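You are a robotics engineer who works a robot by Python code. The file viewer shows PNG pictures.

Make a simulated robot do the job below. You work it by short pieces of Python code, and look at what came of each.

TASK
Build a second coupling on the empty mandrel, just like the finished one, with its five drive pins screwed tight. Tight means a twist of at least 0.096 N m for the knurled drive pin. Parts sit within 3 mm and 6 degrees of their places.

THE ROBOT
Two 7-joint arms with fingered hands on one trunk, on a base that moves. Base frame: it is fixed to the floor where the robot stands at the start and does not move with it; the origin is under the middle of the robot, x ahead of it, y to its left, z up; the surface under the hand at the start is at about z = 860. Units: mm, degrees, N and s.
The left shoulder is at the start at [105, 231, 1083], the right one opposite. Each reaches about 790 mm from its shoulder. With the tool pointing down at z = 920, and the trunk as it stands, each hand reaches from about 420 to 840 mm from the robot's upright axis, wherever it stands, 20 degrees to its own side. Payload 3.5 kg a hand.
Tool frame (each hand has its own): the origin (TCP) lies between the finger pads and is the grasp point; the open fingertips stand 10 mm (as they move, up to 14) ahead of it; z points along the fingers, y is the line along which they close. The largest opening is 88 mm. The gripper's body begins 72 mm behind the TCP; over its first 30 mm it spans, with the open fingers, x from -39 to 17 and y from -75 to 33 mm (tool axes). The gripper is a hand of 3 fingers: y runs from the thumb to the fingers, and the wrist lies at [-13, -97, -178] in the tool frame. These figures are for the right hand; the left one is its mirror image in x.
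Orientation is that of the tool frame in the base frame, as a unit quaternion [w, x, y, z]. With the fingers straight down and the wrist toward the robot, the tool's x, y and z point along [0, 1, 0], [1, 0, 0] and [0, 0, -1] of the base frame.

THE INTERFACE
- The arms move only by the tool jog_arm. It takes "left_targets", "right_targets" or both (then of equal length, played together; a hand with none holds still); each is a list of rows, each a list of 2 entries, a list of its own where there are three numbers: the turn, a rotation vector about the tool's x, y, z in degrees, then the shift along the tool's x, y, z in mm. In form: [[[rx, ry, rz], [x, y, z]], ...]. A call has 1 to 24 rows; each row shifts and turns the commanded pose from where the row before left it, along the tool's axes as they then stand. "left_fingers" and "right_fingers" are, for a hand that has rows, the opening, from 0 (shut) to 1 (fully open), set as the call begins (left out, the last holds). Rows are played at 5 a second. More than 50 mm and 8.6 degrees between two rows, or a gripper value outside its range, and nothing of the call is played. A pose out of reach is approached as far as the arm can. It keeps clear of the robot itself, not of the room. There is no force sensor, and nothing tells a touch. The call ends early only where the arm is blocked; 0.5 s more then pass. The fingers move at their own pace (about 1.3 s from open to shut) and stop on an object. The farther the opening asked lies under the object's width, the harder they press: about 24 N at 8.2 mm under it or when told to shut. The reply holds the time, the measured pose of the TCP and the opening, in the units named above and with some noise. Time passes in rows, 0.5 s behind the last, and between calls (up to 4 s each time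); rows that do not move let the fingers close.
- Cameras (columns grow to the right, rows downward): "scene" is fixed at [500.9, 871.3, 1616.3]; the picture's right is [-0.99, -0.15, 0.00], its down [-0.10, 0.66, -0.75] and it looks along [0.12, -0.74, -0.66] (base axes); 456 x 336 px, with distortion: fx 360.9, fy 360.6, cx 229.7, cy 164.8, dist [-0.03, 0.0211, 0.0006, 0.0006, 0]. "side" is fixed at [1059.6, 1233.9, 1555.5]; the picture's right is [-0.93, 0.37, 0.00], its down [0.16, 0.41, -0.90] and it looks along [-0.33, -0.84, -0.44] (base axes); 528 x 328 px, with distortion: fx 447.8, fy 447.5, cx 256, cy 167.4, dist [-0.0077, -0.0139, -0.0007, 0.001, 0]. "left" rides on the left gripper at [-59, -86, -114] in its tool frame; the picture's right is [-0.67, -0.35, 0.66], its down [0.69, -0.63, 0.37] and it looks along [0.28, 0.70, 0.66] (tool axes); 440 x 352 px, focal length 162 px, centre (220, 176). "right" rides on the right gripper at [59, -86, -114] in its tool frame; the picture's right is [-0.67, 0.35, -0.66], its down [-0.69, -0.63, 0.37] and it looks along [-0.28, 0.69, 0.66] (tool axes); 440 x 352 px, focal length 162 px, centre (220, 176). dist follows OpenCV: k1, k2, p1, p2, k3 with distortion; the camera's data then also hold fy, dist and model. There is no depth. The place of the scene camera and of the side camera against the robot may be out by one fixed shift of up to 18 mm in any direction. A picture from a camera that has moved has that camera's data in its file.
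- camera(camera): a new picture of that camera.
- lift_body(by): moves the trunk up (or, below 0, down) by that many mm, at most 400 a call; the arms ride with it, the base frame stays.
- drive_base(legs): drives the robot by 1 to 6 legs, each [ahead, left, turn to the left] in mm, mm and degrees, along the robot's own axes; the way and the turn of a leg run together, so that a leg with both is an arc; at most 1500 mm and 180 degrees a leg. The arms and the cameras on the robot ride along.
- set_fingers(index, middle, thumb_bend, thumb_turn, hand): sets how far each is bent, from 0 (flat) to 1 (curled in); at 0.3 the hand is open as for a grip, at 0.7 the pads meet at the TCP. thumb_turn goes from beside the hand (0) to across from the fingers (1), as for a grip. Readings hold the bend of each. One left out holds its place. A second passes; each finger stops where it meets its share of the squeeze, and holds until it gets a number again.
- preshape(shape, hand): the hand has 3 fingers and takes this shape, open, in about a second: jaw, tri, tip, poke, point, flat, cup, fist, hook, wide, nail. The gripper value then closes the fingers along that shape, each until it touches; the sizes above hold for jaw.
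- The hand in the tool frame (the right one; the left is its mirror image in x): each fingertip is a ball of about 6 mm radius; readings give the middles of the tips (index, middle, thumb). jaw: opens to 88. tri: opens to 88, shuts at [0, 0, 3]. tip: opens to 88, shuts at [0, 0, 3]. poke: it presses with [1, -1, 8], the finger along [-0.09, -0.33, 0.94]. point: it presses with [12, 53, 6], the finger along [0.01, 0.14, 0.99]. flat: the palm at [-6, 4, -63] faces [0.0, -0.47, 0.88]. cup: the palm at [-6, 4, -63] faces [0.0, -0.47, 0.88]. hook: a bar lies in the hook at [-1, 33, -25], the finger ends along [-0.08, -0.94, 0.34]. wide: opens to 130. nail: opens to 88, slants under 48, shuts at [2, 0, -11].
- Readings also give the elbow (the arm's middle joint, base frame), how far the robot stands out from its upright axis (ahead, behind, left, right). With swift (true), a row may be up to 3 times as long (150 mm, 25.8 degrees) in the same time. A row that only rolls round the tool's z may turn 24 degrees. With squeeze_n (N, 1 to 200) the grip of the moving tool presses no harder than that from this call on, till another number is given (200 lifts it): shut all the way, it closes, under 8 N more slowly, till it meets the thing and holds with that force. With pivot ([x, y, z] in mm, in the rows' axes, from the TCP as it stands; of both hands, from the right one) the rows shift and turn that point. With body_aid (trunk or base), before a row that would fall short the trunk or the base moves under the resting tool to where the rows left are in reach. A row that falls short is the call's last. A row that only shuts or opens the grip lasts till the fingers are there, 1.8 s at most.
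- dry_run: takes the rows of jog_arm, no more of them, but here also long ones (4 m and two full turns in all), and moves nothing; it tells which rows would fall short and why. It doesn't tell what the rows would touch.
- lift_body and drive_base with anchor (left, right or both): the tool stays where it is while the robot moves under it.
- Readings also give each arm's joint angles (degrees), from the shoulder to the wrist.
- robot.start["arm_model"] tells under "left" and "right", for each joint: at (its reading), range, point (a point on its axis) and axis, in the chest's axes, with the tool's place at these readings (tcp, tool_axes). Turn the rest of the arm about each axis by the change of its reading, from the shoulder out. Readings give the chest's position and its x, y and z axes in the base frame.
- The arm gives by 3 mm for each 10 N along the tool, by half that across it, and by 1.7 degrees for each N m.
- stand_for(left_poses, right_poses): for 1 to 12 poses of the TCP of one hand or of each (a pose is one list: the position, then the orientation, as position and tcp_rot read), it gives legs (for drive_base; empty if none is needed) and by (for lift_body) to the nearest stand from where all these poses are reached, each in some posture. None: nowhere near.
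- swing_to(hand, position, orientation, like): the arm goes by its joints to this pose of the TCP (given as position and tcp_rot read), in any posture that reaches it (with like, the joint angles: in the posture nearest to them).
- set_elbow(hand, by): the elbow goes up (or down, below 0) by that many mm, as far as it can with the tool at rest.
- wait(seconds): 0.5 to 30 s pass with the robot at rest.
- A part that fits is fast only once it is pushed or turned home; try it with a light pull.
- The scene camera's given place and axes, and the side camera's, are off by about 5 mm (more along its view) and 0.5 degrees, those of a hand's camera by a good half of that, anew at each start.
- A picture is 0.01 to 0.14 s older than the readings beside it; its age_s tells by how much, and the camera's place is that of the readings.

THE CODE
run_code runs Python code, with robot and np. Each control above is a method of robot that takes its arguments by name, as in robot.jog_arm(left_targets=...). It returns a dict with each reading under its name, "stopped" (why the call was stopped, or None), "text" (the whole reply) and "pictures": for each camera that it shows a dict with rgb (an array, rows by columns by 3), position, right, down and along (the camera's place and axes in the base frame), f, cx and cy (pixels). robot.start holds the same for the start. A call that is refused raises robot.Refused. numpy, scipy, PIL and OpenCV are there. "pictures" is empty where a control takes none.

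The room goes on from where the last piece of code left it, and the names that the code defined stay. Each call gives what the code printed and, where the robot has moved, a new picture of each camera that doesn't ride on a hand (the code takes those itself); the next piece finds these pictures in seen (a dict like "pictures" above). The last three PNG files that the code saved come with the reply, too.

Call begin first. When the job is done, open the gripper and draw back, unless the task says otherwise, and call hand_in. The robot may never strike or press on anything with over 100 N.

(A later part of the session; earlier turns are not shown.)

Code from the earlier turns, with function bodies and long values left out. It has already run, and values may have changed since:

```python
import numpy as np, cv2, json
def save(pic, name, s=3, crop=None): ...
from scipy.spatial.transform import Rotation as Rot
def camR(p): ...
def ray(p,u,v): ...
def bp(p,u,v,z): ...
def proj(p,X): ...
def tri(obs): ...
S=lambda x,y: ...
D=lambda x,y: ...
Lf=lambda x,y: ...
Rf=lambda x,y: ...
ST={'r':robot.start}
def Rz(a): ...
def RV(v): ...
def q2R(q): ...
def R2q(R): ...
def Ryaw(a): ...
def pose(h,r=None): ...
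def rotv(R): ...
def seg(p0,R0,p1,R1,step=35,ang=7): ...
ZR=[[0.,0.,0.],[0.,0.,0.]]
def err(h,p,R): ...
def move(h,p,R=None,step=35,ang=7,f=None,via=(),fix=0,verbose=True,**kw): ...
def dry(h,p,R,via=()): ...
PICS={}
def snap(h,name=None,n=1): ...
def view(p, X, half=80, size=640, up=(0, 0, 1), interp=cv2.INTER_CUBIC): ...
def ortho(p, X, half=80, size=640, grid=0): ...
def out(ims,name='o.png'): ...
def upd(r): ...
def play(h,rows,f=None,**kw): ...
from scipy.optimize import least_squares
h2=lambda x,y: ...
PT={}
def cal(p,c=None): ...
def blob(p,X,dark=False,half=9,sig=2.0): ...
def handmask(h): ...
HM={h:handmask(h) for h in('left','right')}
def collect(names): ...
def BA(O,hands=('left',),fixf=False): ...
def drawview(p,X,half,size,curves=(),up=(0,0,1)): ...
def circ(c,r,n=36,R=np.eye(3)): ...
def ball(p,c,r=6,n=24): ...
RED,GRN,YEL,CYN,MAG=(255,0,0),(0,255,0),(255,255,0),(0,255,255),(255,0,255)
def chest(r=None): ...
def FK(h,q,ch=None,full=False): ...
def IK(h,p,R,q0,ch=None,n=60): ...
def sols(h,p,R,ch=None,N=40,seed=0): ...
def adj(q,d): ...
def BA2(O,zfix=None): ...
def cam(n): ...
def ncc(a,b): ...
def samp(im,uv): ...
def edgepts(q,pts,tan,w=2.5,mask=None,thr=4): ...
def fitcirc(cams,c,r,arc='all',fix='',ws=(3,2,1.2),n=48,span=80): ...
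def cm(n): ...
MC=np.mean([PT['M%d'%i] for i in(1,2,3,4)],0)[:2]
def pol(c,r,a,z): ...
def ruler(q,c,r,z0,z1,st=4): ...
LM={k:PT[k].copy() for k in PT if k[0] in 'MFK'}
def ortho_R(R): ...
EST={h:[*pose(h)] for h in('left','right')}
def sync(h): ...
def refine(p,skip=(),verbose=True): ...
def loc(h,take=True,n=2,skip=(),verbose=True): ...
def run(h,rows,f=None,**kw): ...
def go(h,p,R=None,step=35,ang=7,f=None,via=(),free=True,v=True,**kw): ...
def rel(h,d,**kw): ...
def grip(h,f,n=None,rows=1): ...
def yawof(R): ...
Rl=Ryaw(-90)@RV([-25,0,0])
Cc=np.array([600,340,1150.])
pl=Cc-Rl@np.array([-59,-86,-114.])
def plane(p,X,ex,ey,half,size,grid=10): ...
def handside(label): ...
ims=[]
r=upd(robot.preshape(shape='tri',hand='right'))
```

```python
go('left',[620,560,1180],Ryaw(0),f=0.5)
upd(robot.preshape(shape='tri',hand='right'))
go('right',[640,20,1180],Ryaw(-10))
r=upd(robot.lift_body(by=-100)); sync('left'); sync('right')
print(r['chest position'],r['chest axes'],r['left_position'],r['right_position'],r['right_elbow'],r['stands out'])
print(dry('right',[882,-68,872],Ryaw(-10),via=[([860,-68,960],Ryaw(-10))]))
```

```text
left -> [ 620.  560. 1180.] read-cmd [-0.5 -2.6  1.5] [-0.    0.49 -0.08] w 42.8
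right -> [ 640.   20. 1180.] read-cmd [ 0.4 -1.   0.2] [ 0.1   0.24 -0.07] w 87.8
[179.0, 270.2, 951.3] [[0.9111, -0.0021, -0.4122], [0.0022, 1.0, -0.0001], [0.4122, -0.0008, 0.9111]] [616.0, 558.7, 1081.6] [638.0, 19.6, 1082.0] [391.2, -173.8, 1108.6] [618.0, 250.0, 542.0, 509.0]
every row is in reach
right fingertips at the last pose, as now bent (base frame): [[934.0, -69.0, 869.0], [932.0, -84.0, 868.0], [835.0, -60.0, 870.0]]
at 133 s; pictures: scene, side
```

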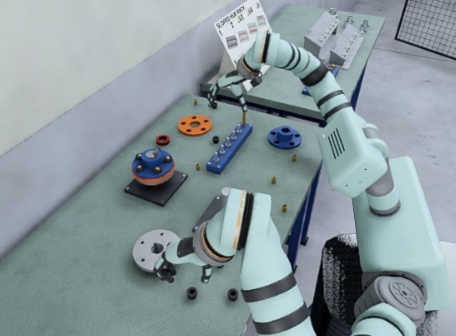

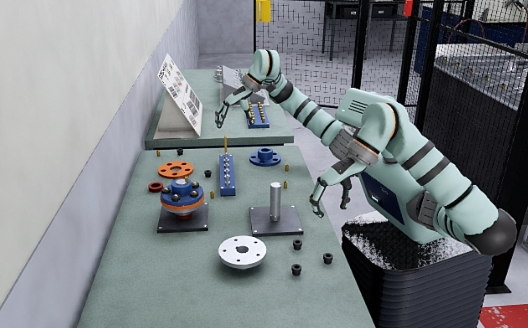

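```python
r=go('right',[780,-50,1010],Ryaw(-10)); print(r['right_elbow'],r['right_joint angles'])
qa=loc('right')
r=go('right',[850,-75,960],Ryaw(-10),f=0.8); print(r['right_elbow'],r['right_joint angles'])
qb=loc('right')
cs=[qa,qb,cm('L1'),cm('RC2'),cm('RC3')]
x,*a=fitcirc(cs,[881,-68,874],24,'far',ws=(3,2,1.2),span=100); print('outer far',x,a)
x2,*a=fitcirc(cs,[881,-68,874],15.5,'far',ws=(2,1.2),span=70); print('inner far',x2,a)
x3,*a=fitcirc(cs,[881,-68,860],24,'near',fix='z',ws=(2,1.2),span=70); print('bottom',x3,a)
out([drawview(q,[881,-68,866],35,400,[(circ(x[:3],x[3]),YEL),(circ(x3[:3],x3[3]),GRN),(circ(x2[:3],x2[3]),CYN)]) for q in cs[:3]])
```

```text
right -> [ 780.  -50. 1010.] read-cmd [ 1.4 -0.8 -1.3] [-0.24  0.1  -0.07] w 87.8
[448.8, -156.5, 1054.9] [123.4, 73.9, -64.5, 73.8, 111.5, -106.3, 70.6]
  loc right F2 K1 d [1.11 1.2  0.54] res 0.18 sd [0.23 0.23 0.54] tcp [ 782.51  -49.6  1009.24] -EST [ 2.02  0.68 -0.31]
right -> [850. -75. 960.] read-cmd [-1.4 -0.9  0. ] [-0.32  0.03  0.02] w 70.6
[486.8, -120.6, 1033.4] [118.0, 63.9, -62.7, 53.2, 101.9, -94.5, 53.8]
  loc right no landmarks; tcp [848.6 -75.9 960. ] -EST [-0.91 -0.59  0.  ]
outer far [886.16 -69.33 873.94  23.65] [0.13, 137]
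inner far [885.4  -69.47 872.93  15.68] [0.18, 88]
bottom [878.79 -66.36 860.    21.16] [0.57, 38]
at 135 s; pictures: scene, side, o.png
```

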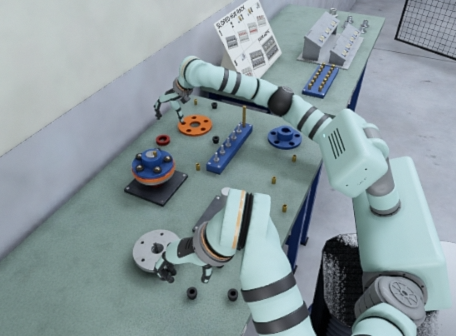

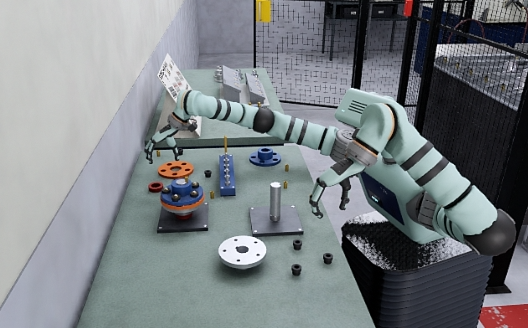

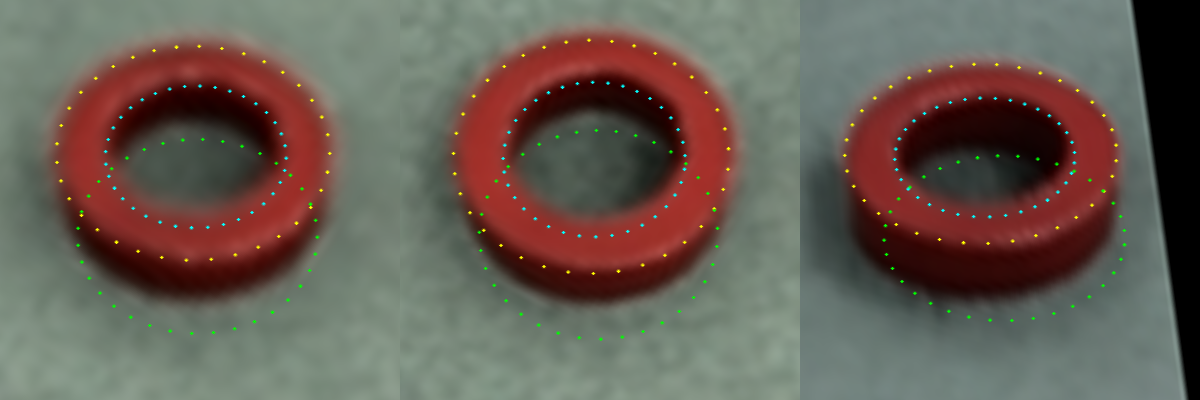

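```python
RING=np.array([886.7,-69.6])
r=go('right',[*RING,900],Ryaw(-10)); print(r['right_elbow'])
q=loc('right',take=False)
x,*a=fitcirc([q],[*RING,874],24,'all',fix='zr',ws=(2,1.2)); print(x,a,'rel to tcp',x[:3]-q['tcp'])
r=go('right',[*RING,871],Ryaw(-10),step=10); print(r['right_elbow'])
q2=loc('right',take=False)
x2,*a=fitcirc([q2],[*RING,874],24,'all',fix='zr',ws=(2,1.2)); print(x2,a,'rel to tcp',x2[:3]-q2['tcp'])
out([drawview(q,[*RING,870],55,500,[(circ(x[:3],x[3]),YEL)]),drawview(q2,[*RING,870],55,500,[(circ(x2[:3],x2[3]),YEL)])])
```

```text
right -> [886.7 -69.6 900. ] read-cmd [1.1 0.4 0.1] [ 0.4  -0.12  0.02] w 70.9
[506.8, -93.4, 1002.9]
  loc right no landmarks; tcp [887.8 -69.2 900.1] -EST [0.71 0.26 0.07]
[885.78 -69.91 874.    24.  ] [0.08, 33] rel to tcp [ -2.02  -0.71 -26.1 ]
right -> [886.7 -69.6 871. ] read-cmd [ 0.7 -0.1 -0.3] [-0.26 -0.22  0.02] w 70.9
[502.7, -104.2, 986.7]
  loc right no landmarks; tcp [887.4 -69.7 870.7] -EST [ 0.7 -0.1 -0.3]
[885.51 -70.08 874.    24.  ] [0.16, 27] rel to tcp [-1.89 -0.38  3.3 ]
at 138 s; pictures: scene, side, o.png
```

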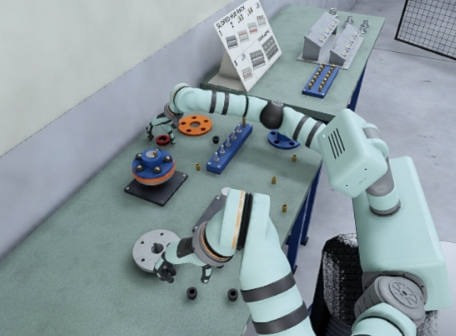

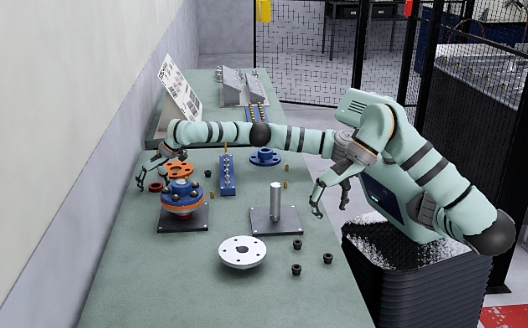

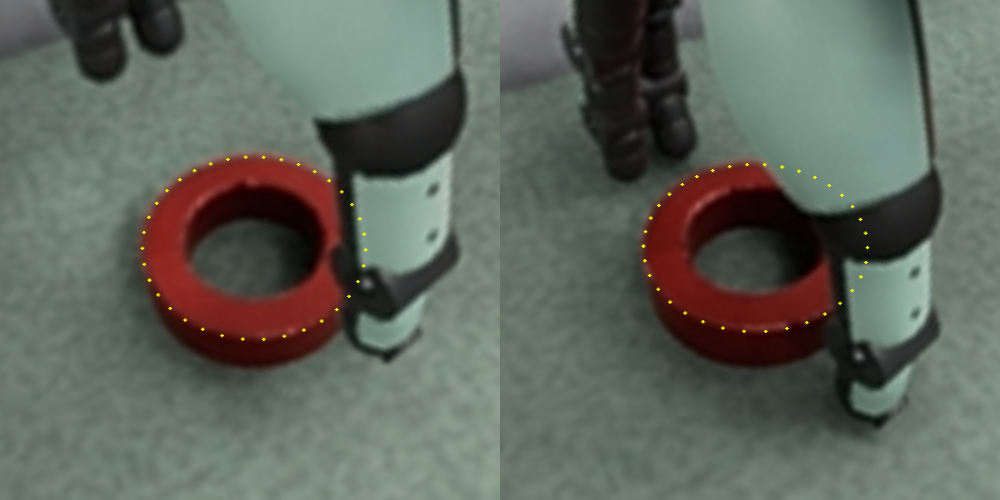

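```python
rel('right',[-1.3,-0.4,-0.4])
grip('right',0.0,15,rows=1)
grip('right',0.0,15,rows=2)
rel('right',[0,0,30],step=10)
r=go('right',[800,-50,1030],Ryaw(-10),via=[([870,-65,960],None)]); print(r['right_fingertips'])
q=loc('right'); 
def dyn_mask(q):
    # mint-coloured finger shells and the body, from the picture itself
    return None
c=q['tcp']+np.array([0,0,3.5])
qq=dict(q); qq['mask']=None
out([drawview(q,q['tcp'],45,600,[(circ(c,24),YEL),(circ(c,15.6),CYN),(circ(c-[0,0,14],24),GRN)])])
```

```text
right -> [885.4 -70.  870.6] read-cmd [ 2.2  0.2 -1.3] [-0.26 -0.22 -0.14] w 70.9
  grip right 40.8 [[6.8, 26.0, 4.1], [-6.7, 26.6, 3.2], [-0.6, -29.0, 2.8]]
  grip right 39.4 [[7.2, 24.9, 3.7], [-8.3, 25.2, 3.1], [-0.6, -29.0, 2.8]]
right -> [885.4 -70.  900.6] read-cmd [0.5 1.4 0.6] [-0.1  -0.24  0.02] w 39.1
right -> [ 800.  -50. 1030.] read-cmd [ 1.  -0.7  0.2] [-0.28 -0.38 -0.14] w 39.3
[[7.3, 25.3, 3.8], [-8.3, 25.2, 3.1], [-0.6, -29.0, 2.8]]
  loc right no landmarks; tcp [ 801.   -50.7 1030.2] -EST [ 0.65 -0.46  0.13]
at 143 s; pictures: scene, side, o.png
```

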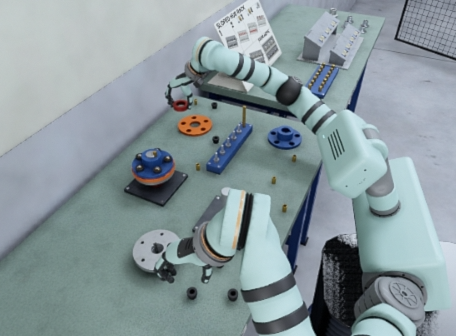

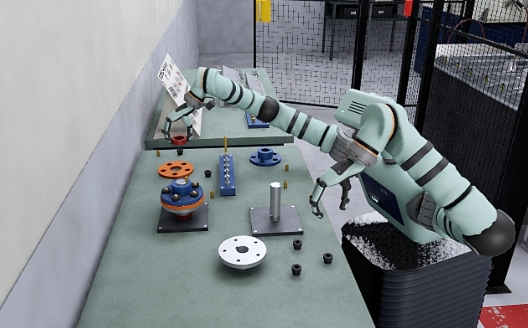

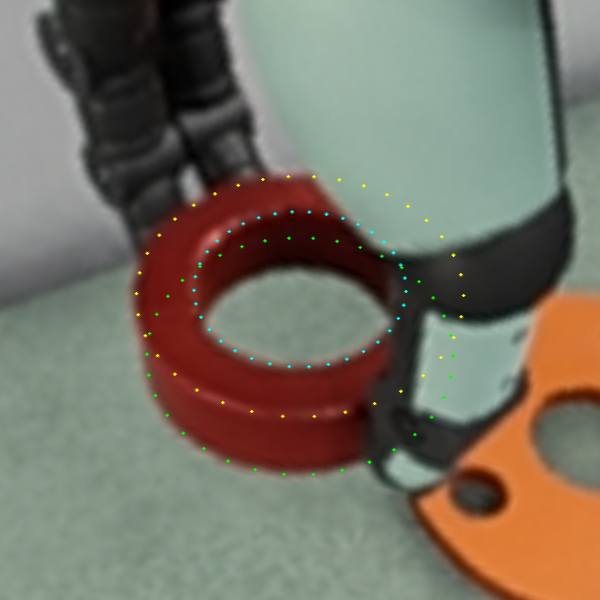

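```python
go('right',[640,90,1040],Ryaw(10))
r=upd(robot.lift_body(by=100)); sync('left'); sync('right'); print(r['chest position'],r['left_position'],r['right_position'],r['right_gripper_width'])
p_=PICS['LC9']; CT={'left':(p_['R'].T@(p_['position']-p_['tcp']),p_['R'].T@camR(p_).T)}
p_=PICS['RC2']; CT['right']=(p_['R'].T@(p_['position']-p_['tcp']),p_['R'].T@camR(p_).T)
def fakecam(h,p,R):
    t,Rc=CT[h]; Rw=R@Rc; return dict(position=np.array(p)+R@t,right=Rw[:,0],down=Rw[:,1],along=Rw[:,2],f=162.5,cx=220,cy=176)
for pp,R in [([680,370,980],Ryaw(-50)),([690,340,980],Ryaw(-60)@RV([-15,0,0])),([690,330,1000],Ryaw(-70)@RV([-20,0,0]))]:
    fc=fakecam('left',pp,R); print(fc['position'],proj(fc,[[*MC,1010],[*MC,982],[*MC,926],LM['M1'],LM['M2'],LM['M3'],LM['M4']]).ravel())
    print(dry('left',pp,R).split('\n')[0])
```

```text
right -> [ 640.   90. 1040.] read-cmd [-1.2  1.1  2.9] [0.38 0.28 0.3 ] w 39.2
[129.8, 269.7, 1068.2] [620.1, 559.5, 1178.7] [640.7, 89.9, 1138.8] 39.2
[ 579.31  397.98 1095.45] [302.59  43.48 312.92  72.58 327.14 112.67 278.42 173.72 302.18 105.8  417.56  87.17 392.64 191.48]
every row is in reach
[ 582.22  408.38 1069.22] [292.21  71.42 308.52  96.83 333.79 136.21 293.1  207.53 308.7  139.13 429.01 106.4  444.38 217.84]
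every row is in reach
[ 593.22  422.95 1079.02] [289.65 101.66 305.25 121.69 331.1  154.9  301.79 226.71 305.43 161.18 406.56 126.86 450.6  221.91]
every row is in reach
at 147 s; pictures: scene, side
```

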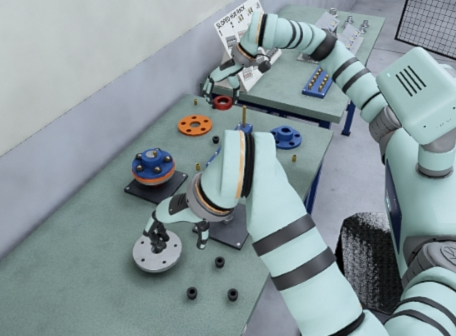

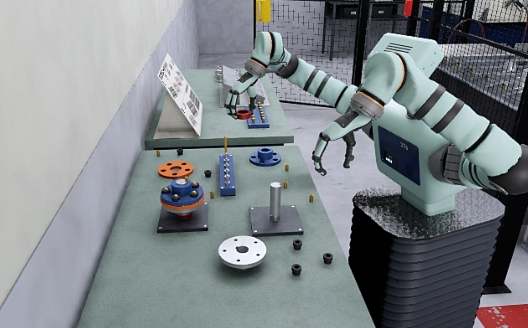

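```python
OBS=([690,360,985],Ryaw(-60)@RV([-15,0,0]))
r=go('left',*OBS,via=[([690,400,1080],OBS[1])],f=0.1); print(r['left_elbow'])
r=go('right',[*MC,1005],Ryaw(20),via=[([*MC,1060],Ryaw(20))]); print(r['right_elbow'])
qr=loc('right'); ql=loc('left')
c=qr['tcp']+np.array([0,0,3.5])
cur=[(circ(c,24),YEL),(circ(c,15.6),CYN),(circ(c-[0,0,14],24),GRN),(circ([*MC,982],13.9),RED)]
out([drawview(qr,[*MC,995],45,600,cur),drawview(ql,[*MC,995],45,600,cur)])
```

```text
left -> [690. 360. 985.] read-cmd [-0.2  0.3  1.2] [ 0.05 -0.14 -0.06] w 9.0
[434.3, 679.0, 1040.6]
right -> [ 603.09  252.51 1005.  ] read-cmd [-0.09  2.09  3.1 ] [-0.13 -0.19 -0.37] w 38.7
[454.7, -74.6, 1171.2]
  loc right M1 M3 M4 F1 K1 K2 d [-0.18  0.01 -0.42] res 0.12 sd [0.18 0.2  0.26] tcp [ 602.82  254.61 1007.68] -EST [-0.24  1.37  1.59]
  loc left M1 M2 M3 M4 F2 K1 K2 d [-0.44  0.06  0.2 ] res 0.16 sd [0.18 0.18 0.31] tcp [689.06 360.56 986.6 ] -EST [-0.87  0.45  1.18]
at 152 s; pictures: scene, side, o.png
```

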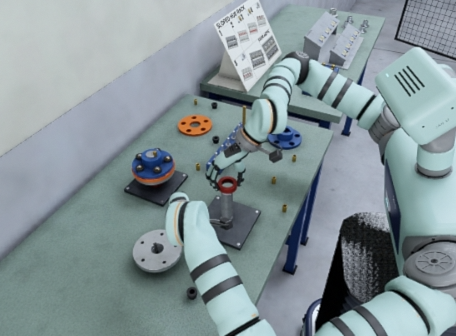

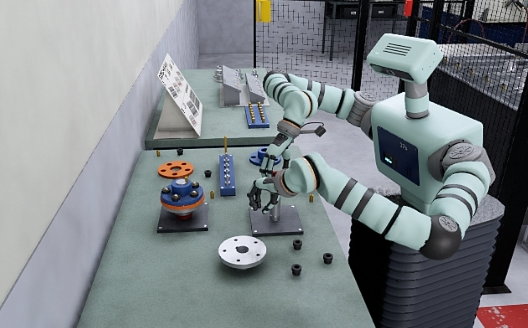

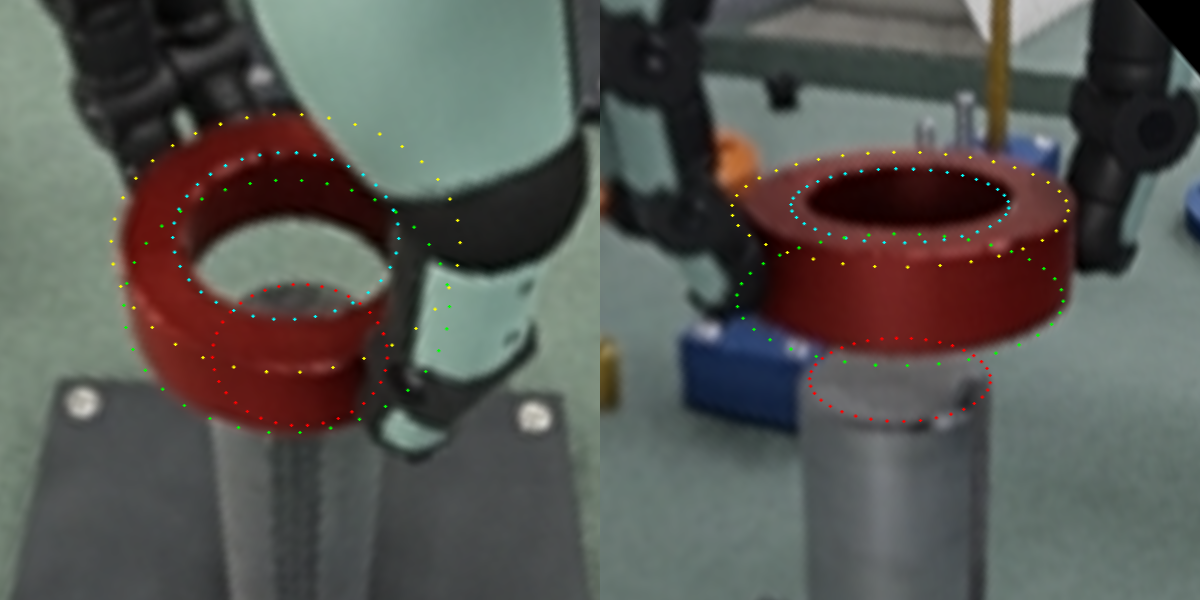

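```python
def model_pts(q,model,c,R):
    P_=[];T_=[]; dv=R.T@(q['position']-c)
    for m in model:
        off=np.array(m.get('off',(0,0)),float); dd=dv[:2]-off; a0=np.arctan2(dd[1],dd[0])
        if m['t']=='c':
            sp=np.radians(m.get('span',180)); ctr=a0+(np.pi if m.get('arc')=='far' else 0)
            n=max(8,int(2*sp*m['r']/m.get('ds',2.0))); t=ctr+np.linspace(-sp,sp,n,endpoint=False)+sp/n
            P_.append(np.stack([off[0]+m['r']*np.cos(t),off[1]+m['r']*np.sin(t),0*t+m['z']],1)); T_.append(np.stack([-np.sin(t),np.cos(t),0*t],1))
        elif m['t']=='s':
            b=np.arccos(np.clip(m['r']/np.linalg.norm(dd),-1,1)); z=np.arange(m['z0'],m['z1']+.01,m.get('ds',1.5))
            for s in(1,-1):
                t=a0+s*b; P_.append(np.stack([off[0]+0*z+m['r']*np.cos(t),off[1]+0*z+m['r']*np.sin(t),z],1)); T_.append(np.tile([0,0,1.],(len(z),1)))
        elif m['t']=='l':
            a,b=np.array(m['a'],float),np.array(m['b'],float); n=max(3,int(np.linalg.norm(b-a)/m.get('ds',1.5)))
            P_.append(a+np.linspace(0.1,0.9,n)[:,None]*(b-a)); T_.append(np.tile((b-a)/np.linalg.norm(b-a),(n,1)))
    return np.vstack(P_),np.vstack(T_)
def fitpart(cams,model,c,R=np.eye(3),sig=(5,5,5,5,5,0),ws=(2.5,1.5,1.0,1.0),col=None,usemask=False):
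    c=np.array(c,float); x=np.zeros(6); sig=np.array(sig,float); fr=sig>0
    def ps(x): return c+x[:3],RV(x[3:])@R
    for w in ws:
        cc,RR=ps(x); E=[]
        for q in cams:
            mo=model(q) if callable(model) else model
            Pm,Tm=model_pts(q,mo,cc,RR); e,nn,ok,b=edgepts(q,cc+Pm@RR.T,Tm@RR.T,w,q.get('mask') if usemask else q.get('occ'))
            if col is not None:
                a_,b_=samp(q['rgb'],e+1.3*nn),samp(q['rgb'],e-1.3*nn); ok&=col(a_,b_)
            E.append((q,Pm[ok],e[ok],nn[ok]))
        def res(y):
            z=x.copy(); z[fr]=y; cc,RR=ps(z)
            r=np.concatenate([((proj(q,cc+Pm@RR.T)-e)*nn).sum(1) for q,Pm,e,nn in E if len(Pm)])/0.3
            k=1.0 if w<1.6 else 6.
            return np.r_[np.sign(r)*np.sqrt(k*np.log1p(r*r/k)),y/sig[fr]*2]
        s=least_squares(res,x[fr]); x[fr]=s.x
    cc,RR=ps(x); return dict(c=cc,R=RR,tilt=rotv(RR@R.T),n=[len(e[1]) for e in E],res=round(float(np.median(np.abs(s.fun))*0.3),2),model=model)
def overlay(q,F,col=YEL):
    mo=F['model'](q) if callable(F['model']) else F['model']
    return (F['c']+model_pts(q,mo,F['c'],F['R'])[0]@F['R'].T,col)
def pf(F,name=''): print(name,'c',F['c'],'rot',rotv(F['R']),'n',F['n'],'res',F['res'])
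isred=lambda a:(a[:,0]>1.6*a[:,1])&(a[:,0]>25)
RINGM=[dict(t='c',z=7,r=23.8,arc='far',span=90),dict(t='c',z=-7,r=23.8,arc='near',span=85),dict(t='s',z0=-6,z1=6,r=24),dict(t='c',z=7,r=15.4,arc='near',span=70)]
F=fitpart([qr,ql],RINGM,qr['tcp']+[-1,-.5,-3.5],col=lambda a,b:isred(a)|isred(b)); pf(F)
print('in tool',qr['R'].T@(F['c']-qr['tcp']))
out([drawview(q,[*MC,995],45,600,[overlay(q,F)]) for q in (qr,ql)])
```

```text
c [ 601.76  253.48 1004.94] rot [2.64 0.55 0.  ] n [64, 80] res 0.22
in tool [-0.69 -1.38  2.74]
at 152 s; pictures: o.png
```

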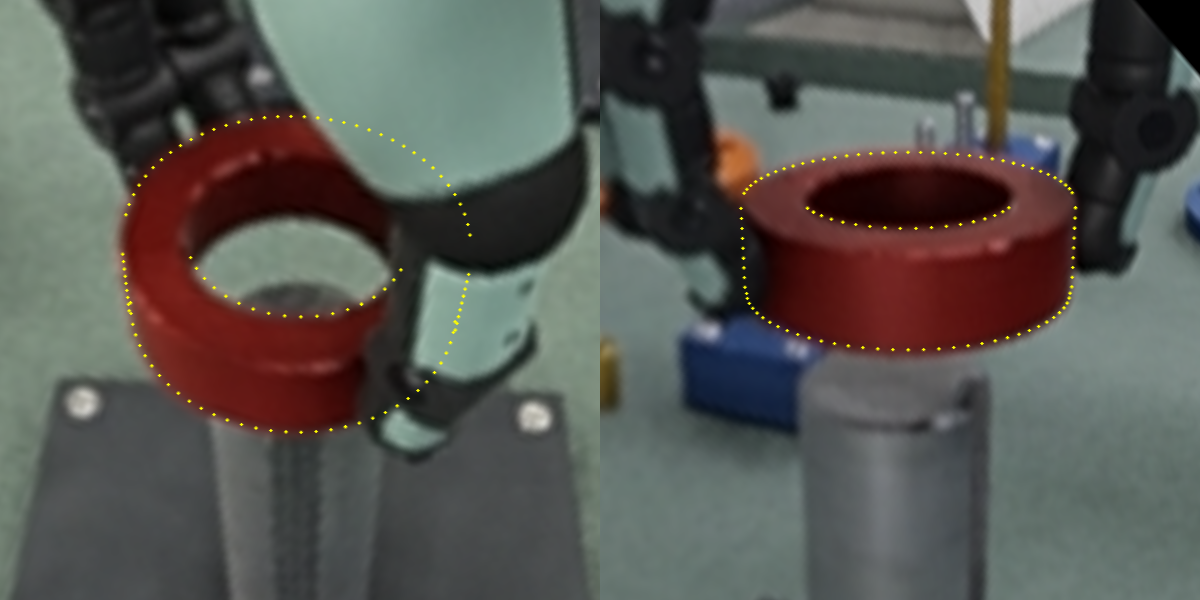

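```python
def align(h,F,c,R=np.eye(3),rot=True,step=10,**kw):
    dR=R@F['R'].T if rot else np.eye(3); p,Rt=EST[h]
    return go(h,np.array(c,float)+dR@(p-F['c']),dR@Rt,step=step,free=False,**kw)
def down(h,dist,st=2.0,lim=2.5,v=True):
    lags=[]; n=int(round(dist/st))
    for i in range(n):
        r=go(h,EST[h][0]-[0,0,st],free=False,v=False); e=pose(h)[0]-EST[h][0]; lags.append(e[2])
        if e[2]>lim: break
    if v: print('  down to',EST[h][0],'lags',np.array(lags),'last',e,'w',r[h+'_gripper_width'])
    return lags[-1]<=lim
align('right',F,[*MC,993])
qr=loc('right'); ql=loc('left')
F=fitpart([qr,ql],RINGM,[*MC,993],col=lambda a,b:isred(a)|isred(b)); pf(F)
align('right',F,[*MC,991])
ok=down('right',16)
qr=loc('right',take=False); ql=loc('left')
F=fitpart([qr,ql],RINGM,[*MC,975],col=lambda a,b:isred(a)|isred(b)); pf(F)
out([drawview(q,[*MC,980],45,500,[overlay(q,F)]) for q in (qr,ql)])
```

```text
right -> [604.14 253.65 995.5 ] read-cmd [ 0.66 -0.85  0.9 ] [ 0.43 -0.19 -0.08] w 38.3
  loc right M1 M3 M4 K1 K2 d [-0.02 -0.03 -1.71] res 0.17 sd [0.18 0.19 0.26] tcp [604.78 252.77 994.69] -EST [ 0.64 -0.88 -0.81]
  loc left M1 M2 M3 M4 F2 d [-0.55  0.15  0.16] res 0.12 sd [0.18 0.2  0.31] tcp [688.95 360.85 986.46] -EST [-0.16  0.32  0.06]
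 c [603.69 252.39 993.65] rot [-0.31 -0.11  0.  ] n [66, 94] res 0.23
right -> [604.15 252.94 992.14] read-cmd [-0.95 -0.24  1.36] [-0.21 -0.18  0.01] w 38.7
  down to [604.15 252.94 986.14] lags [0.46 0.96 3.36] last [0.55 0.66 3.36] w 38.7
  loc right M1 M3 M4 K1 K2 d [ 0.24  0.04 -1.23] res 0.06 sd [0.17 0.17 0.25] tcp [604.94 253.64 988.27] -EST [0.79 0.7  2.13]
  loc left M1 M2 M3 M4 F2 d [-0.47  0.19  0.13] res 0.11 sd [0.18 0.2  0.31] tcp [689.03 360.79 986.53] -EST [ 0.07 -0.04  0.07]
 c [604.36 250.87 974.69] rot [-6.92 -6.85  0.  ] n [37, 15] res 0.22
at 155 s; pictures: scene, side, o.png
```

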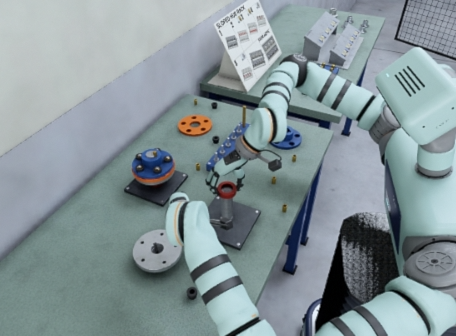

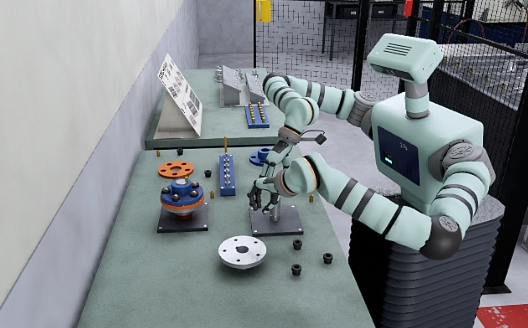

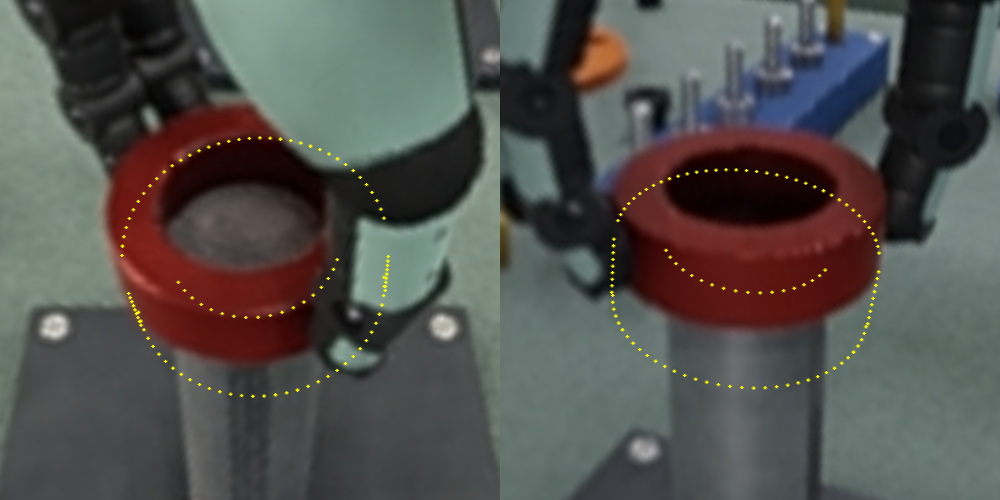

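```python
F=fitpart([qr,ql],RINGM,[*MC,986],col=lambda a,b:isred(a)|isred(b)); pf(F); print('in tool',qr['R'].T@(F['c']-qr['tcp']))
upd(robot.wait(seconds=1))
qr=loc('right',take=False); ql=loc('left')
F=fitpart([qr,ql],RINGM,F['c'],col=lambda a,b:isred(a)|isred(b)); pf(F)
for i in range(2):
    rel('right',[0,0,-1.5],free=False)
    qr=loc('right',take=False); ql=loc('left',verbose=False)
    F=fitpart([qr,ql],RINGM,F['c']-[0,0,.7],col=lambda a,b:isred(a)|isred(b)); pf(F)
out([drawview(q,[*MC,980],45,500,[overlay(q,F)]) for q in (qr,ql)])
```

```text
c [603.51 252.48 986.04] rot [-1.42 -1.15  0.  ] n [65, 96] res 0.2
in tool [-0.52 -1.74  2.25]
  loc right M1 M3 M4 K1 K2 d [-0.33  1.23 -1.62] res 0.05 sd [0.16 0.17 0.24] tcp [603.87 252.93 985.08] -EST [-0.28 -0.01 -1.06]
  loc left M1 M2 M3 M4 F2 d [-0.51  0.19  0.2 ] res 0.12 sd [0.18 0.2  0.31] tcp [689.19 360.99 986.4 ] -EST [ 0.16  0.2  -0.11]
 c [603.7  252.11 984.13] rot [-0.21 -0.38  0.  ] n [65, 96] res 0.2
right -> [604.15 252.94 984.64] read-cmd [0.35 0.76 0.26] [-0.21 -0.18  0.01] w 38.7
  loc right M1 M3 M4 K1 K2 d [-0.87  0.54 -1.12] res 0.16 sd [0.16 0.17 0.25] tcp [603.63 254.24 983.78] -EST [-0.51  1.3  -0.86]
 c [603.71 252.25 983.06] rot [-1.14 -1.07  0.  ] n [66, 96] res 0.22
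right -> [604.15 252.94 983.14] read-cmd [-0.75  0.56  2.46] [-0.21 -0.18  0.01] w 38.7
  loc right M1 M3 M4 K1 K2 d [-0.81 -0.04 -0.61] res 0.14 sd [0.16 0.17 0.25] tcp [602.59 253.46 984.99] -EST [-1.56  0.52  1.85]
 c [603.67 252.16 982.08] rot [-1.09 -0.81  0.  ] n [65, 93] res 0.21
at 157 s; pictures: scene, side, o.png
```

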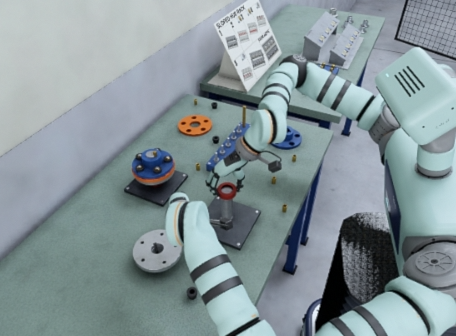

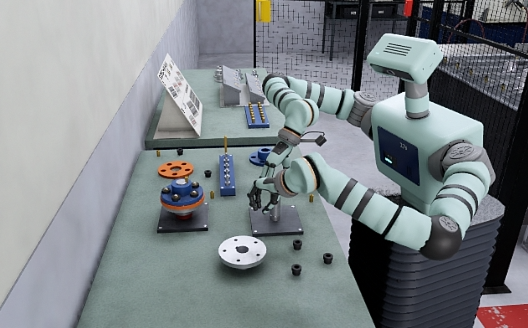

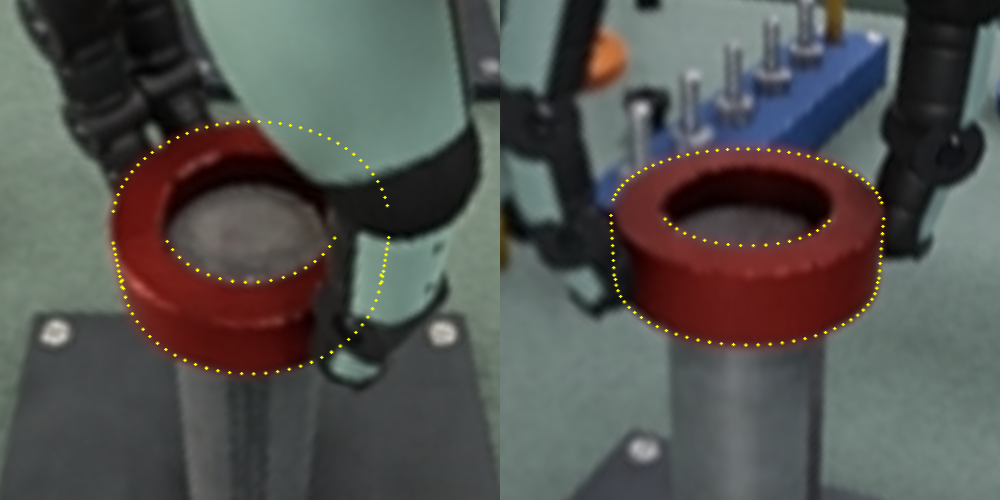

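```python
for h in('left','right'):
    T=np.array([p['R'].T@(p['position']-p['tcp']) for p in PICS.values() if p.get('hand')==h])
    Rs=Rot.from_matrix([ortho_R(p['R'].T@camR(p).T) for p in PICS.values() if p.get('hand')==h]).mean().as_matrix()
    print(h,np.median(T,0),T.std(0),len(T)); print(T[:8].T)
    CT[h]=(np.median(T,0),Rs)
def snap(h,name=None,n=1):
    ims=[];ps=[]
    for i in range(n):
        p=robot.camera(camera=h)['pictures'][h]; ims.append(p['rgb'].astype(np.float32)); ps.append(p['position'])
    p=dict(p); p['rgb']=np.clip(np.mean(ims,0)+.5,0,255).astype(np.uint8); p['position']=np.mean(ps,0)
    if h in('left','right'):
        p['hand']=h; p['R']=ortho_R(camR(p).T@CT[h][1].T); p['tcp']=p['position']-p['R']@CT[h][0]; p['tips']=np.array(ST['r'][h+'_fingertips'])
    if name: PICS[name]=p
    return p
for i in range(4):
    rel('right',[0,0,-5],free=False)
    qr=loc('right',take=False); ql=loc('left',verbose=False)
    F=fitpart([qr,ql],RINGM,F['c']-[0,0,5],col=lambda a,b:isred(a)|isred(b)); pf(F)
```

```text
left [ -58.44  -85.74 -115.22] [0.8  0.89 0.55] 18
[[ -58.5   -58.22  -57.72  -58.06  -57.49  -59.69  -58.39  -57.59]
 [ -85.9   -85.39  -84.9   -86.22  -85.94  -86.8   -85.75  -85.5 ]
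 [-115.   -114.84 -114.34 -114.71 -115.98 -115.48 -115.23 -115.08]]
right [  58.16  -86.4  -114.51] [0.93 1.03 0.85] 17
[[  58.16   57.97   57.37   57.12   59.04   57.41   59.58   57.58]
 [ -85.28  -88.78  -86.1   -85.42  -85.17  -87.45  -85.8   -84.84]
 [-114.67 -112.3  -115.36 -113.7  -115.27 -113.33 -114.58 -113.64]]
right -> [604.15 252.94 978.14] read-cmd [-0.05 -0.14  1.46] [-0.21 -0.18  0.01] w 38.7
  loc right M1 M3 M4 F2 K1 K2 d [ 0.46  0.23 -1.5 ] res 0.09 sd [0.15 0.16 0.23] tcp [604.36 252.89 978.21] -EST [ 0.21 -0.05  0.07]
 c [603.71 251.92 976.4 ] rot [-0.11 -0.54  0.  ] n [60, 96] res 0.25
right -> [604.15 252.94 973.14] read-cmd [0.75 0.56 0.06] [-0.21 -0.18  0.01] w 38.7
  loc right M1 M3 M4 F2 K1 K2 d [-0.45 -0.85 -1.59] res 0.1 sd [0.14 0.16 0.23] tcp [604.28 252.86 973.28] -EST [ 0.13 -0.08  0.14]
 c [603.78 251.99 971.24] rot [1.11 0.26 0.  ] n [57, 72] res 0.19
right -> [604.15 252.94 968.14] read-cmd [ 0.65 -0.34  1.46] [-0.21 -0.18  0.26] w 38.7
  loc right M1 M3 M4 F2 K1 K2 d [ 0.39 -0.37 -0.75] res 0.08 sd [0.14 0.15 0.22] tcp [604.74 252.69 968.08] -EST [ 0.59 -0.25 -0.06]
 c [604.05 251.74 966.22] rot [-0.32 -0.92  0.  ] n [55, 75] res 0.18
right -> [604.15 252.94 963.14] read-cmd [ 0.05 -0.54  2.26] [-0.21 -0.18  0.26] w 38.8
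  loc right M1 M3 M4 F2 K1 K2 d [-0.62 -0.82 -2.16] res 0.11 sd [0.13 0.15 0.22] tcp [604.54 253.15 964.03] -EST [0.39 0.21 0.89]
 c [603.97 252.06 962.34] rot [-0.31 -0.91  0.  ] n [54, 79] res 0.23
at 160 s; pictures: scene, side
```

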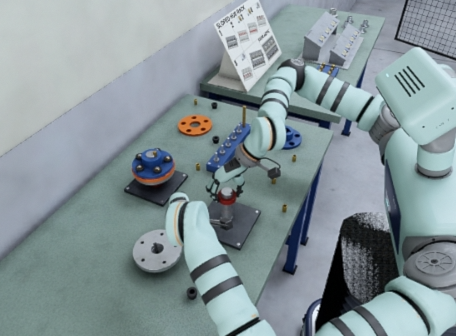

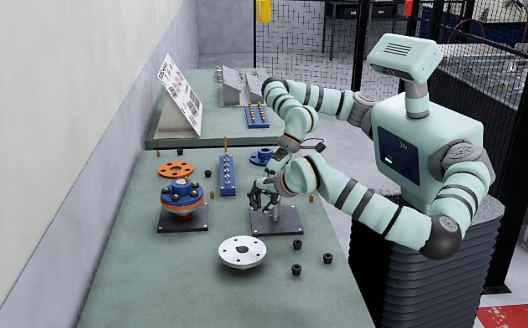

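```python
def down(h,dist,st=2.0,lim=1.5,v=True,skip=()):
    lags=[]; n=int(round(abs(dist)/st))
    for i in range(n):
        r=go(h,EST[h][0]-[0,0,dist/n],free=False,v=False); q=loc(h,take=False,n=1,verbose=False,skip=skip); e=q['tcp']-EST[h][0]; lags.append(e[2])
        if e[2]>lim+(0 if q['nlm']>1 else 1.2): break
    if v: print('  down to',EST[h][0],'lags',np.array(lags),'last',e,'nlm',q['nlm'],'w',r[h+'_gripper_width'])
    return lags[-1]<=lim+(0 if q['nlm']>1 else 1.2)
rel('right',[-0.5,0.3,0],free=False)
ok=down('right',40,st=4,lim=2.0)
qr=loc('right',take=False); ql=loc('left',verbose=False)
out([drawview(q,[*MC,945],65,500,[]) for q in (qr,ql)])
```

```text
right -> [603.65 253.24 963.14] read-cmd [ 0.45 -0.54  1.76] [-0.05 -0.15  0.01] w 38.3
  down to [603.65 253.24 923.14] lags [ 0.73  0.73  0.91  0.48  0.23  0.43  0.27 -0.03  0.36  0.17] last [ 0.48 -0.07  0.17] nlm 6 w 38.6
  loc right M1 M3 M4 F2 K1 K2 d [ 0.08  0.54 -0.6 ] res 0.14 sd [0.1  0.11 0.17] tcp [604.13 253.17 923.31] -EST [ 0.48 -0.07  0.18]
at 166 s; pictures: scene, side, o.png
```

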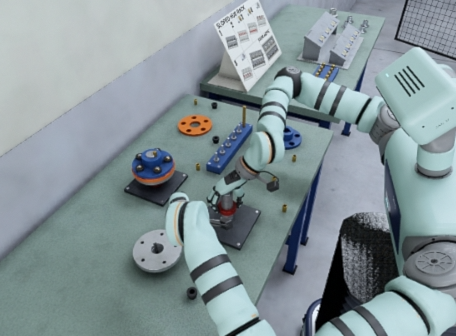

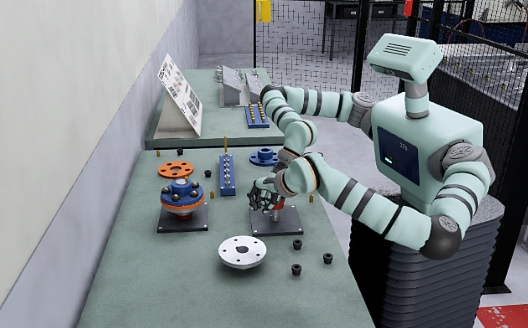

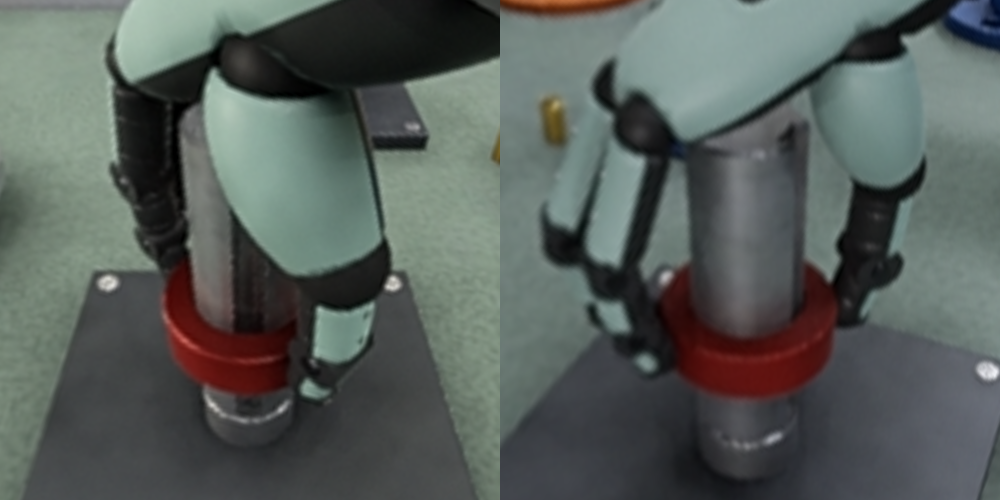

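```python
ok=down('right',8,st=2,lim=1.2)
grip('right',0.72,rows=3)
upd(robot.wait(seconds=1))
go('right',[*MC,1030],Ryaw(20),via=[([EST['right'][0][0],EST['right'][0][1],1000],None)],step=20)
qr=loc('right'); ql=loc('left',verbose=False)
F=fitpart([qr,ql],RINGM[:3],[*MC,879],col=lambda a,b:isred(a)|isred(b)); pf(F)
out([drawview(q,[*MC,890],45,500,[overlay(q,F)]) for q in (qr,ql)])
```

```text
down to [603.65 253.24 917.14] lags [-0.38  0.44  1.36] last [0.55 0.06 1.36] nlm 6 w 38.6
  grip right 62.8 [[7.5, 38.5, 3.9], [-7.5, 36.9, 3.2], [-0.2, -37.5, 2.4]]
right -> [ 603.09  252.51 1030.  ] read-cmd [ 0.31  1.19 -0.3 ] [-0.28  0.2   0.36] w 62.8
  loc right M1 M3 M4 F1 K1 K2 d [ 0.23 -0.1  -1.01] res 0.08 sd [0.21 0.23 0.29] tcp [ 602.52  252.83 1029.62] -EST [-0.67 -0.1  -0.28]
 c [603.72 252.9  880.35] rot [ 0.53 -1.78  0.  ] n [68, 67] res 0.22
at 172 s; pictures: scene, side, o.png
```

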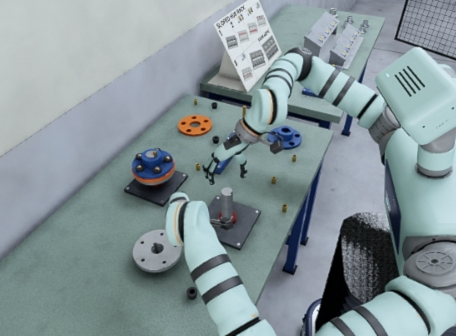

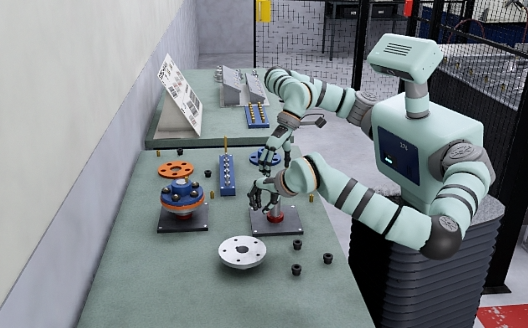

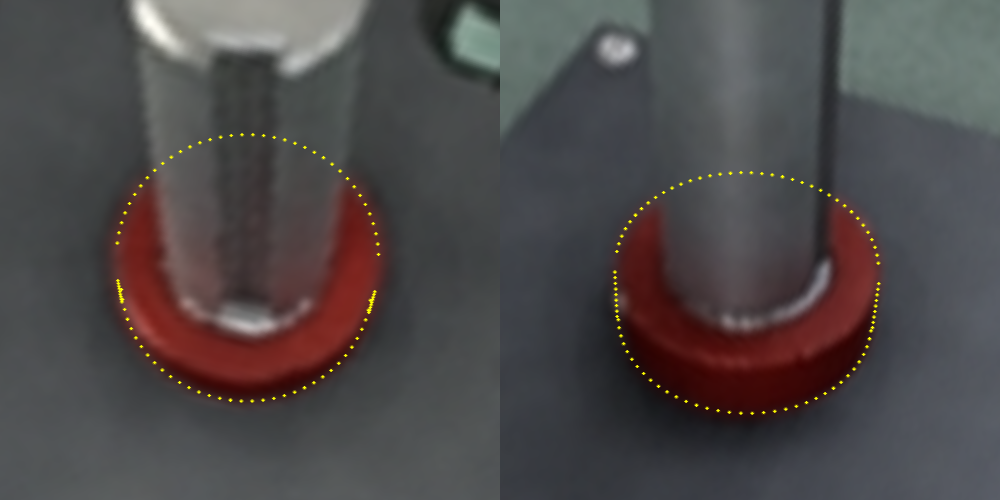

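```python
GC=np.array([752.3,391.7,900.])
OBR=([710,260,1030],Ryaw(55)@RV([-10,0,0]))
go('left',[740,430,1030],Ryaw(-10),via=[([700,400,1030],Ryaw(-40))])
print(dry('right',*OBR).split('\n')[0])
for yw in (30,45,60,75):
    print(yw,dry('left',[*GC[:2],890],Ryaw(yw),via=[([*GC[:2],1000],Ryaw(yw))]).split('\n')[0][:200])
for yw in (-70,-90,-110,-130):
    print(yw,dry('left',[*MC,925],Ryaw(yw),via=[([680,350,1040],Ryaw(yw/2)),([*MC,1040],Ryaw(yw))]).split('\n')[0][:200])
fc=fakecam('right',*OBR); print(fc['position'],proj(fc,[GC,GC+[60,0,0],GC-[60,0,0]]))
```

```text
left -> [ 740.  430. 1030.] read-cmd [-0.7 -0.9  0.5] [-0.03 -0.32  0.51] w 9.0
every row is in reach
30 every row is in reach
45 every row is in reach
60 every row is in reach
75 every row is in reach
-70 every row is in reach
-90 every row is in reach
-110 every row is in reach
-130 every row is in reach
[ 602.15  207.37 1127.77] [[171.04 169.3 ]
 [195.34 176.73]
 [139.36 159.62]]
at 175 s; pictures: scene, side
```

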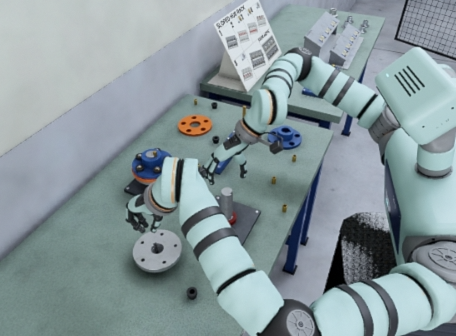

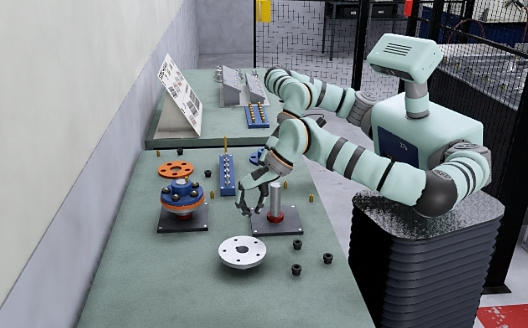

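```python
OBR=([705,235,1030],Ryaw(55)@RV([-10,0,0]))
go('right',*OBR,f=0.1)
go('left',[*GC[:2],990],Ryaw(0))
def tips(h): r=ST['r']; print('  ',h,r[h+'_shape'],r[h+'_gripper_width'],r[h+'_bend'],r[h+'_fingertips'])
upd(robot.preshape(shape='wide',hand='left')); tips('left'); upd(robot.wait(seconds=1)); tips('left')
def sideview(obs,h,label,half=90,size=540):
    q=cal(snap(obs,n=2)); p,R=EST[h]; s=size/2/half; sg=1 if (q['right']@R[:,1])>0 else -1
    im=plane(q,p+R@np.array([0,0,-30.]),sg*R[:,1],R[:,2],half,size)
    for y in range(-80,90,10):
        for z in range(-110,51,10):
            cv2.circle(im,(int(size/2+sg*y*s),int(size/2+(z+30)*s)),2 if (y%50==0 and z%50==0) else 1,MAG if y else YEL,-1)
    for t in ST['r'][h+'_fingertips']: cv2.circle(im,(int(size/2+sg*t[1]*s),int(size/2+(t[2]+30)*s)),int(6*s),RED,1)
    cv2.putText(im,label,(5,size-10),0,0.7,(255,255,255),2); return im
ims=[sideview('right','left','wide')]
for a,b in [(0.1,0.0),(0.2,0.1),(0.05,0.2)]:
    upd(robot.set_fingers(index=a,middle=a,thumb_bend=b,hand='left')); upd(robot.wait(seconds=0.5)); tips('left'); 
    if a!=0.2: ims.append(sideview('right','left','%.2f %.2f'%(a,b)))
out(ims)
```

```text
right -> [ 705.  235. 1030.] read-cmd [-0.6 -1.   2.1] [ 0.16 -0.25 -0.21] w 7.6
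left -> [752.3 391.7 990. ] read-cmd [0.5 0.5 1.1] [-0.08 -0.08 -0.16] w 9.0
   left wide 125.9 [0.16, 0.18, 0.0, 1.0] [[-4.7, 66.8, -10.2], [8.5, 67.4, -7.5], [-0.5, -69.4, -11.0]]
   left wide 129.9 [0.13, 0.15, 0.0, 1.0] [[-4.7, 70.2, -11.8], [8.6, 71.6, -11.5], [0.5, -71.3, -13.2]]
   left fingers 119.1 [0.1, 0.1, 0.1, 1.0] [[-8.4, 72.0, -10.5], [10.4, 77.6, -6.0], [12.1, -61.7, -5.1]]
   left fingers 109.5 [0.19, 0.2, 0.0, 1.0] [[-6.0, 60.7, -2.6], [10.1, 63.6, -0.1], [13.8, -61.9, -6.8]]
   left fingers 118.8 [0.04, 0.06, 0.26, 1.0] [[-8.7, 76.3, -15.1], [9.9, 82.6, -12.6], [12.1, -55.1, -2.1]]
at 184 s; pictures: scene, side, o.png
```

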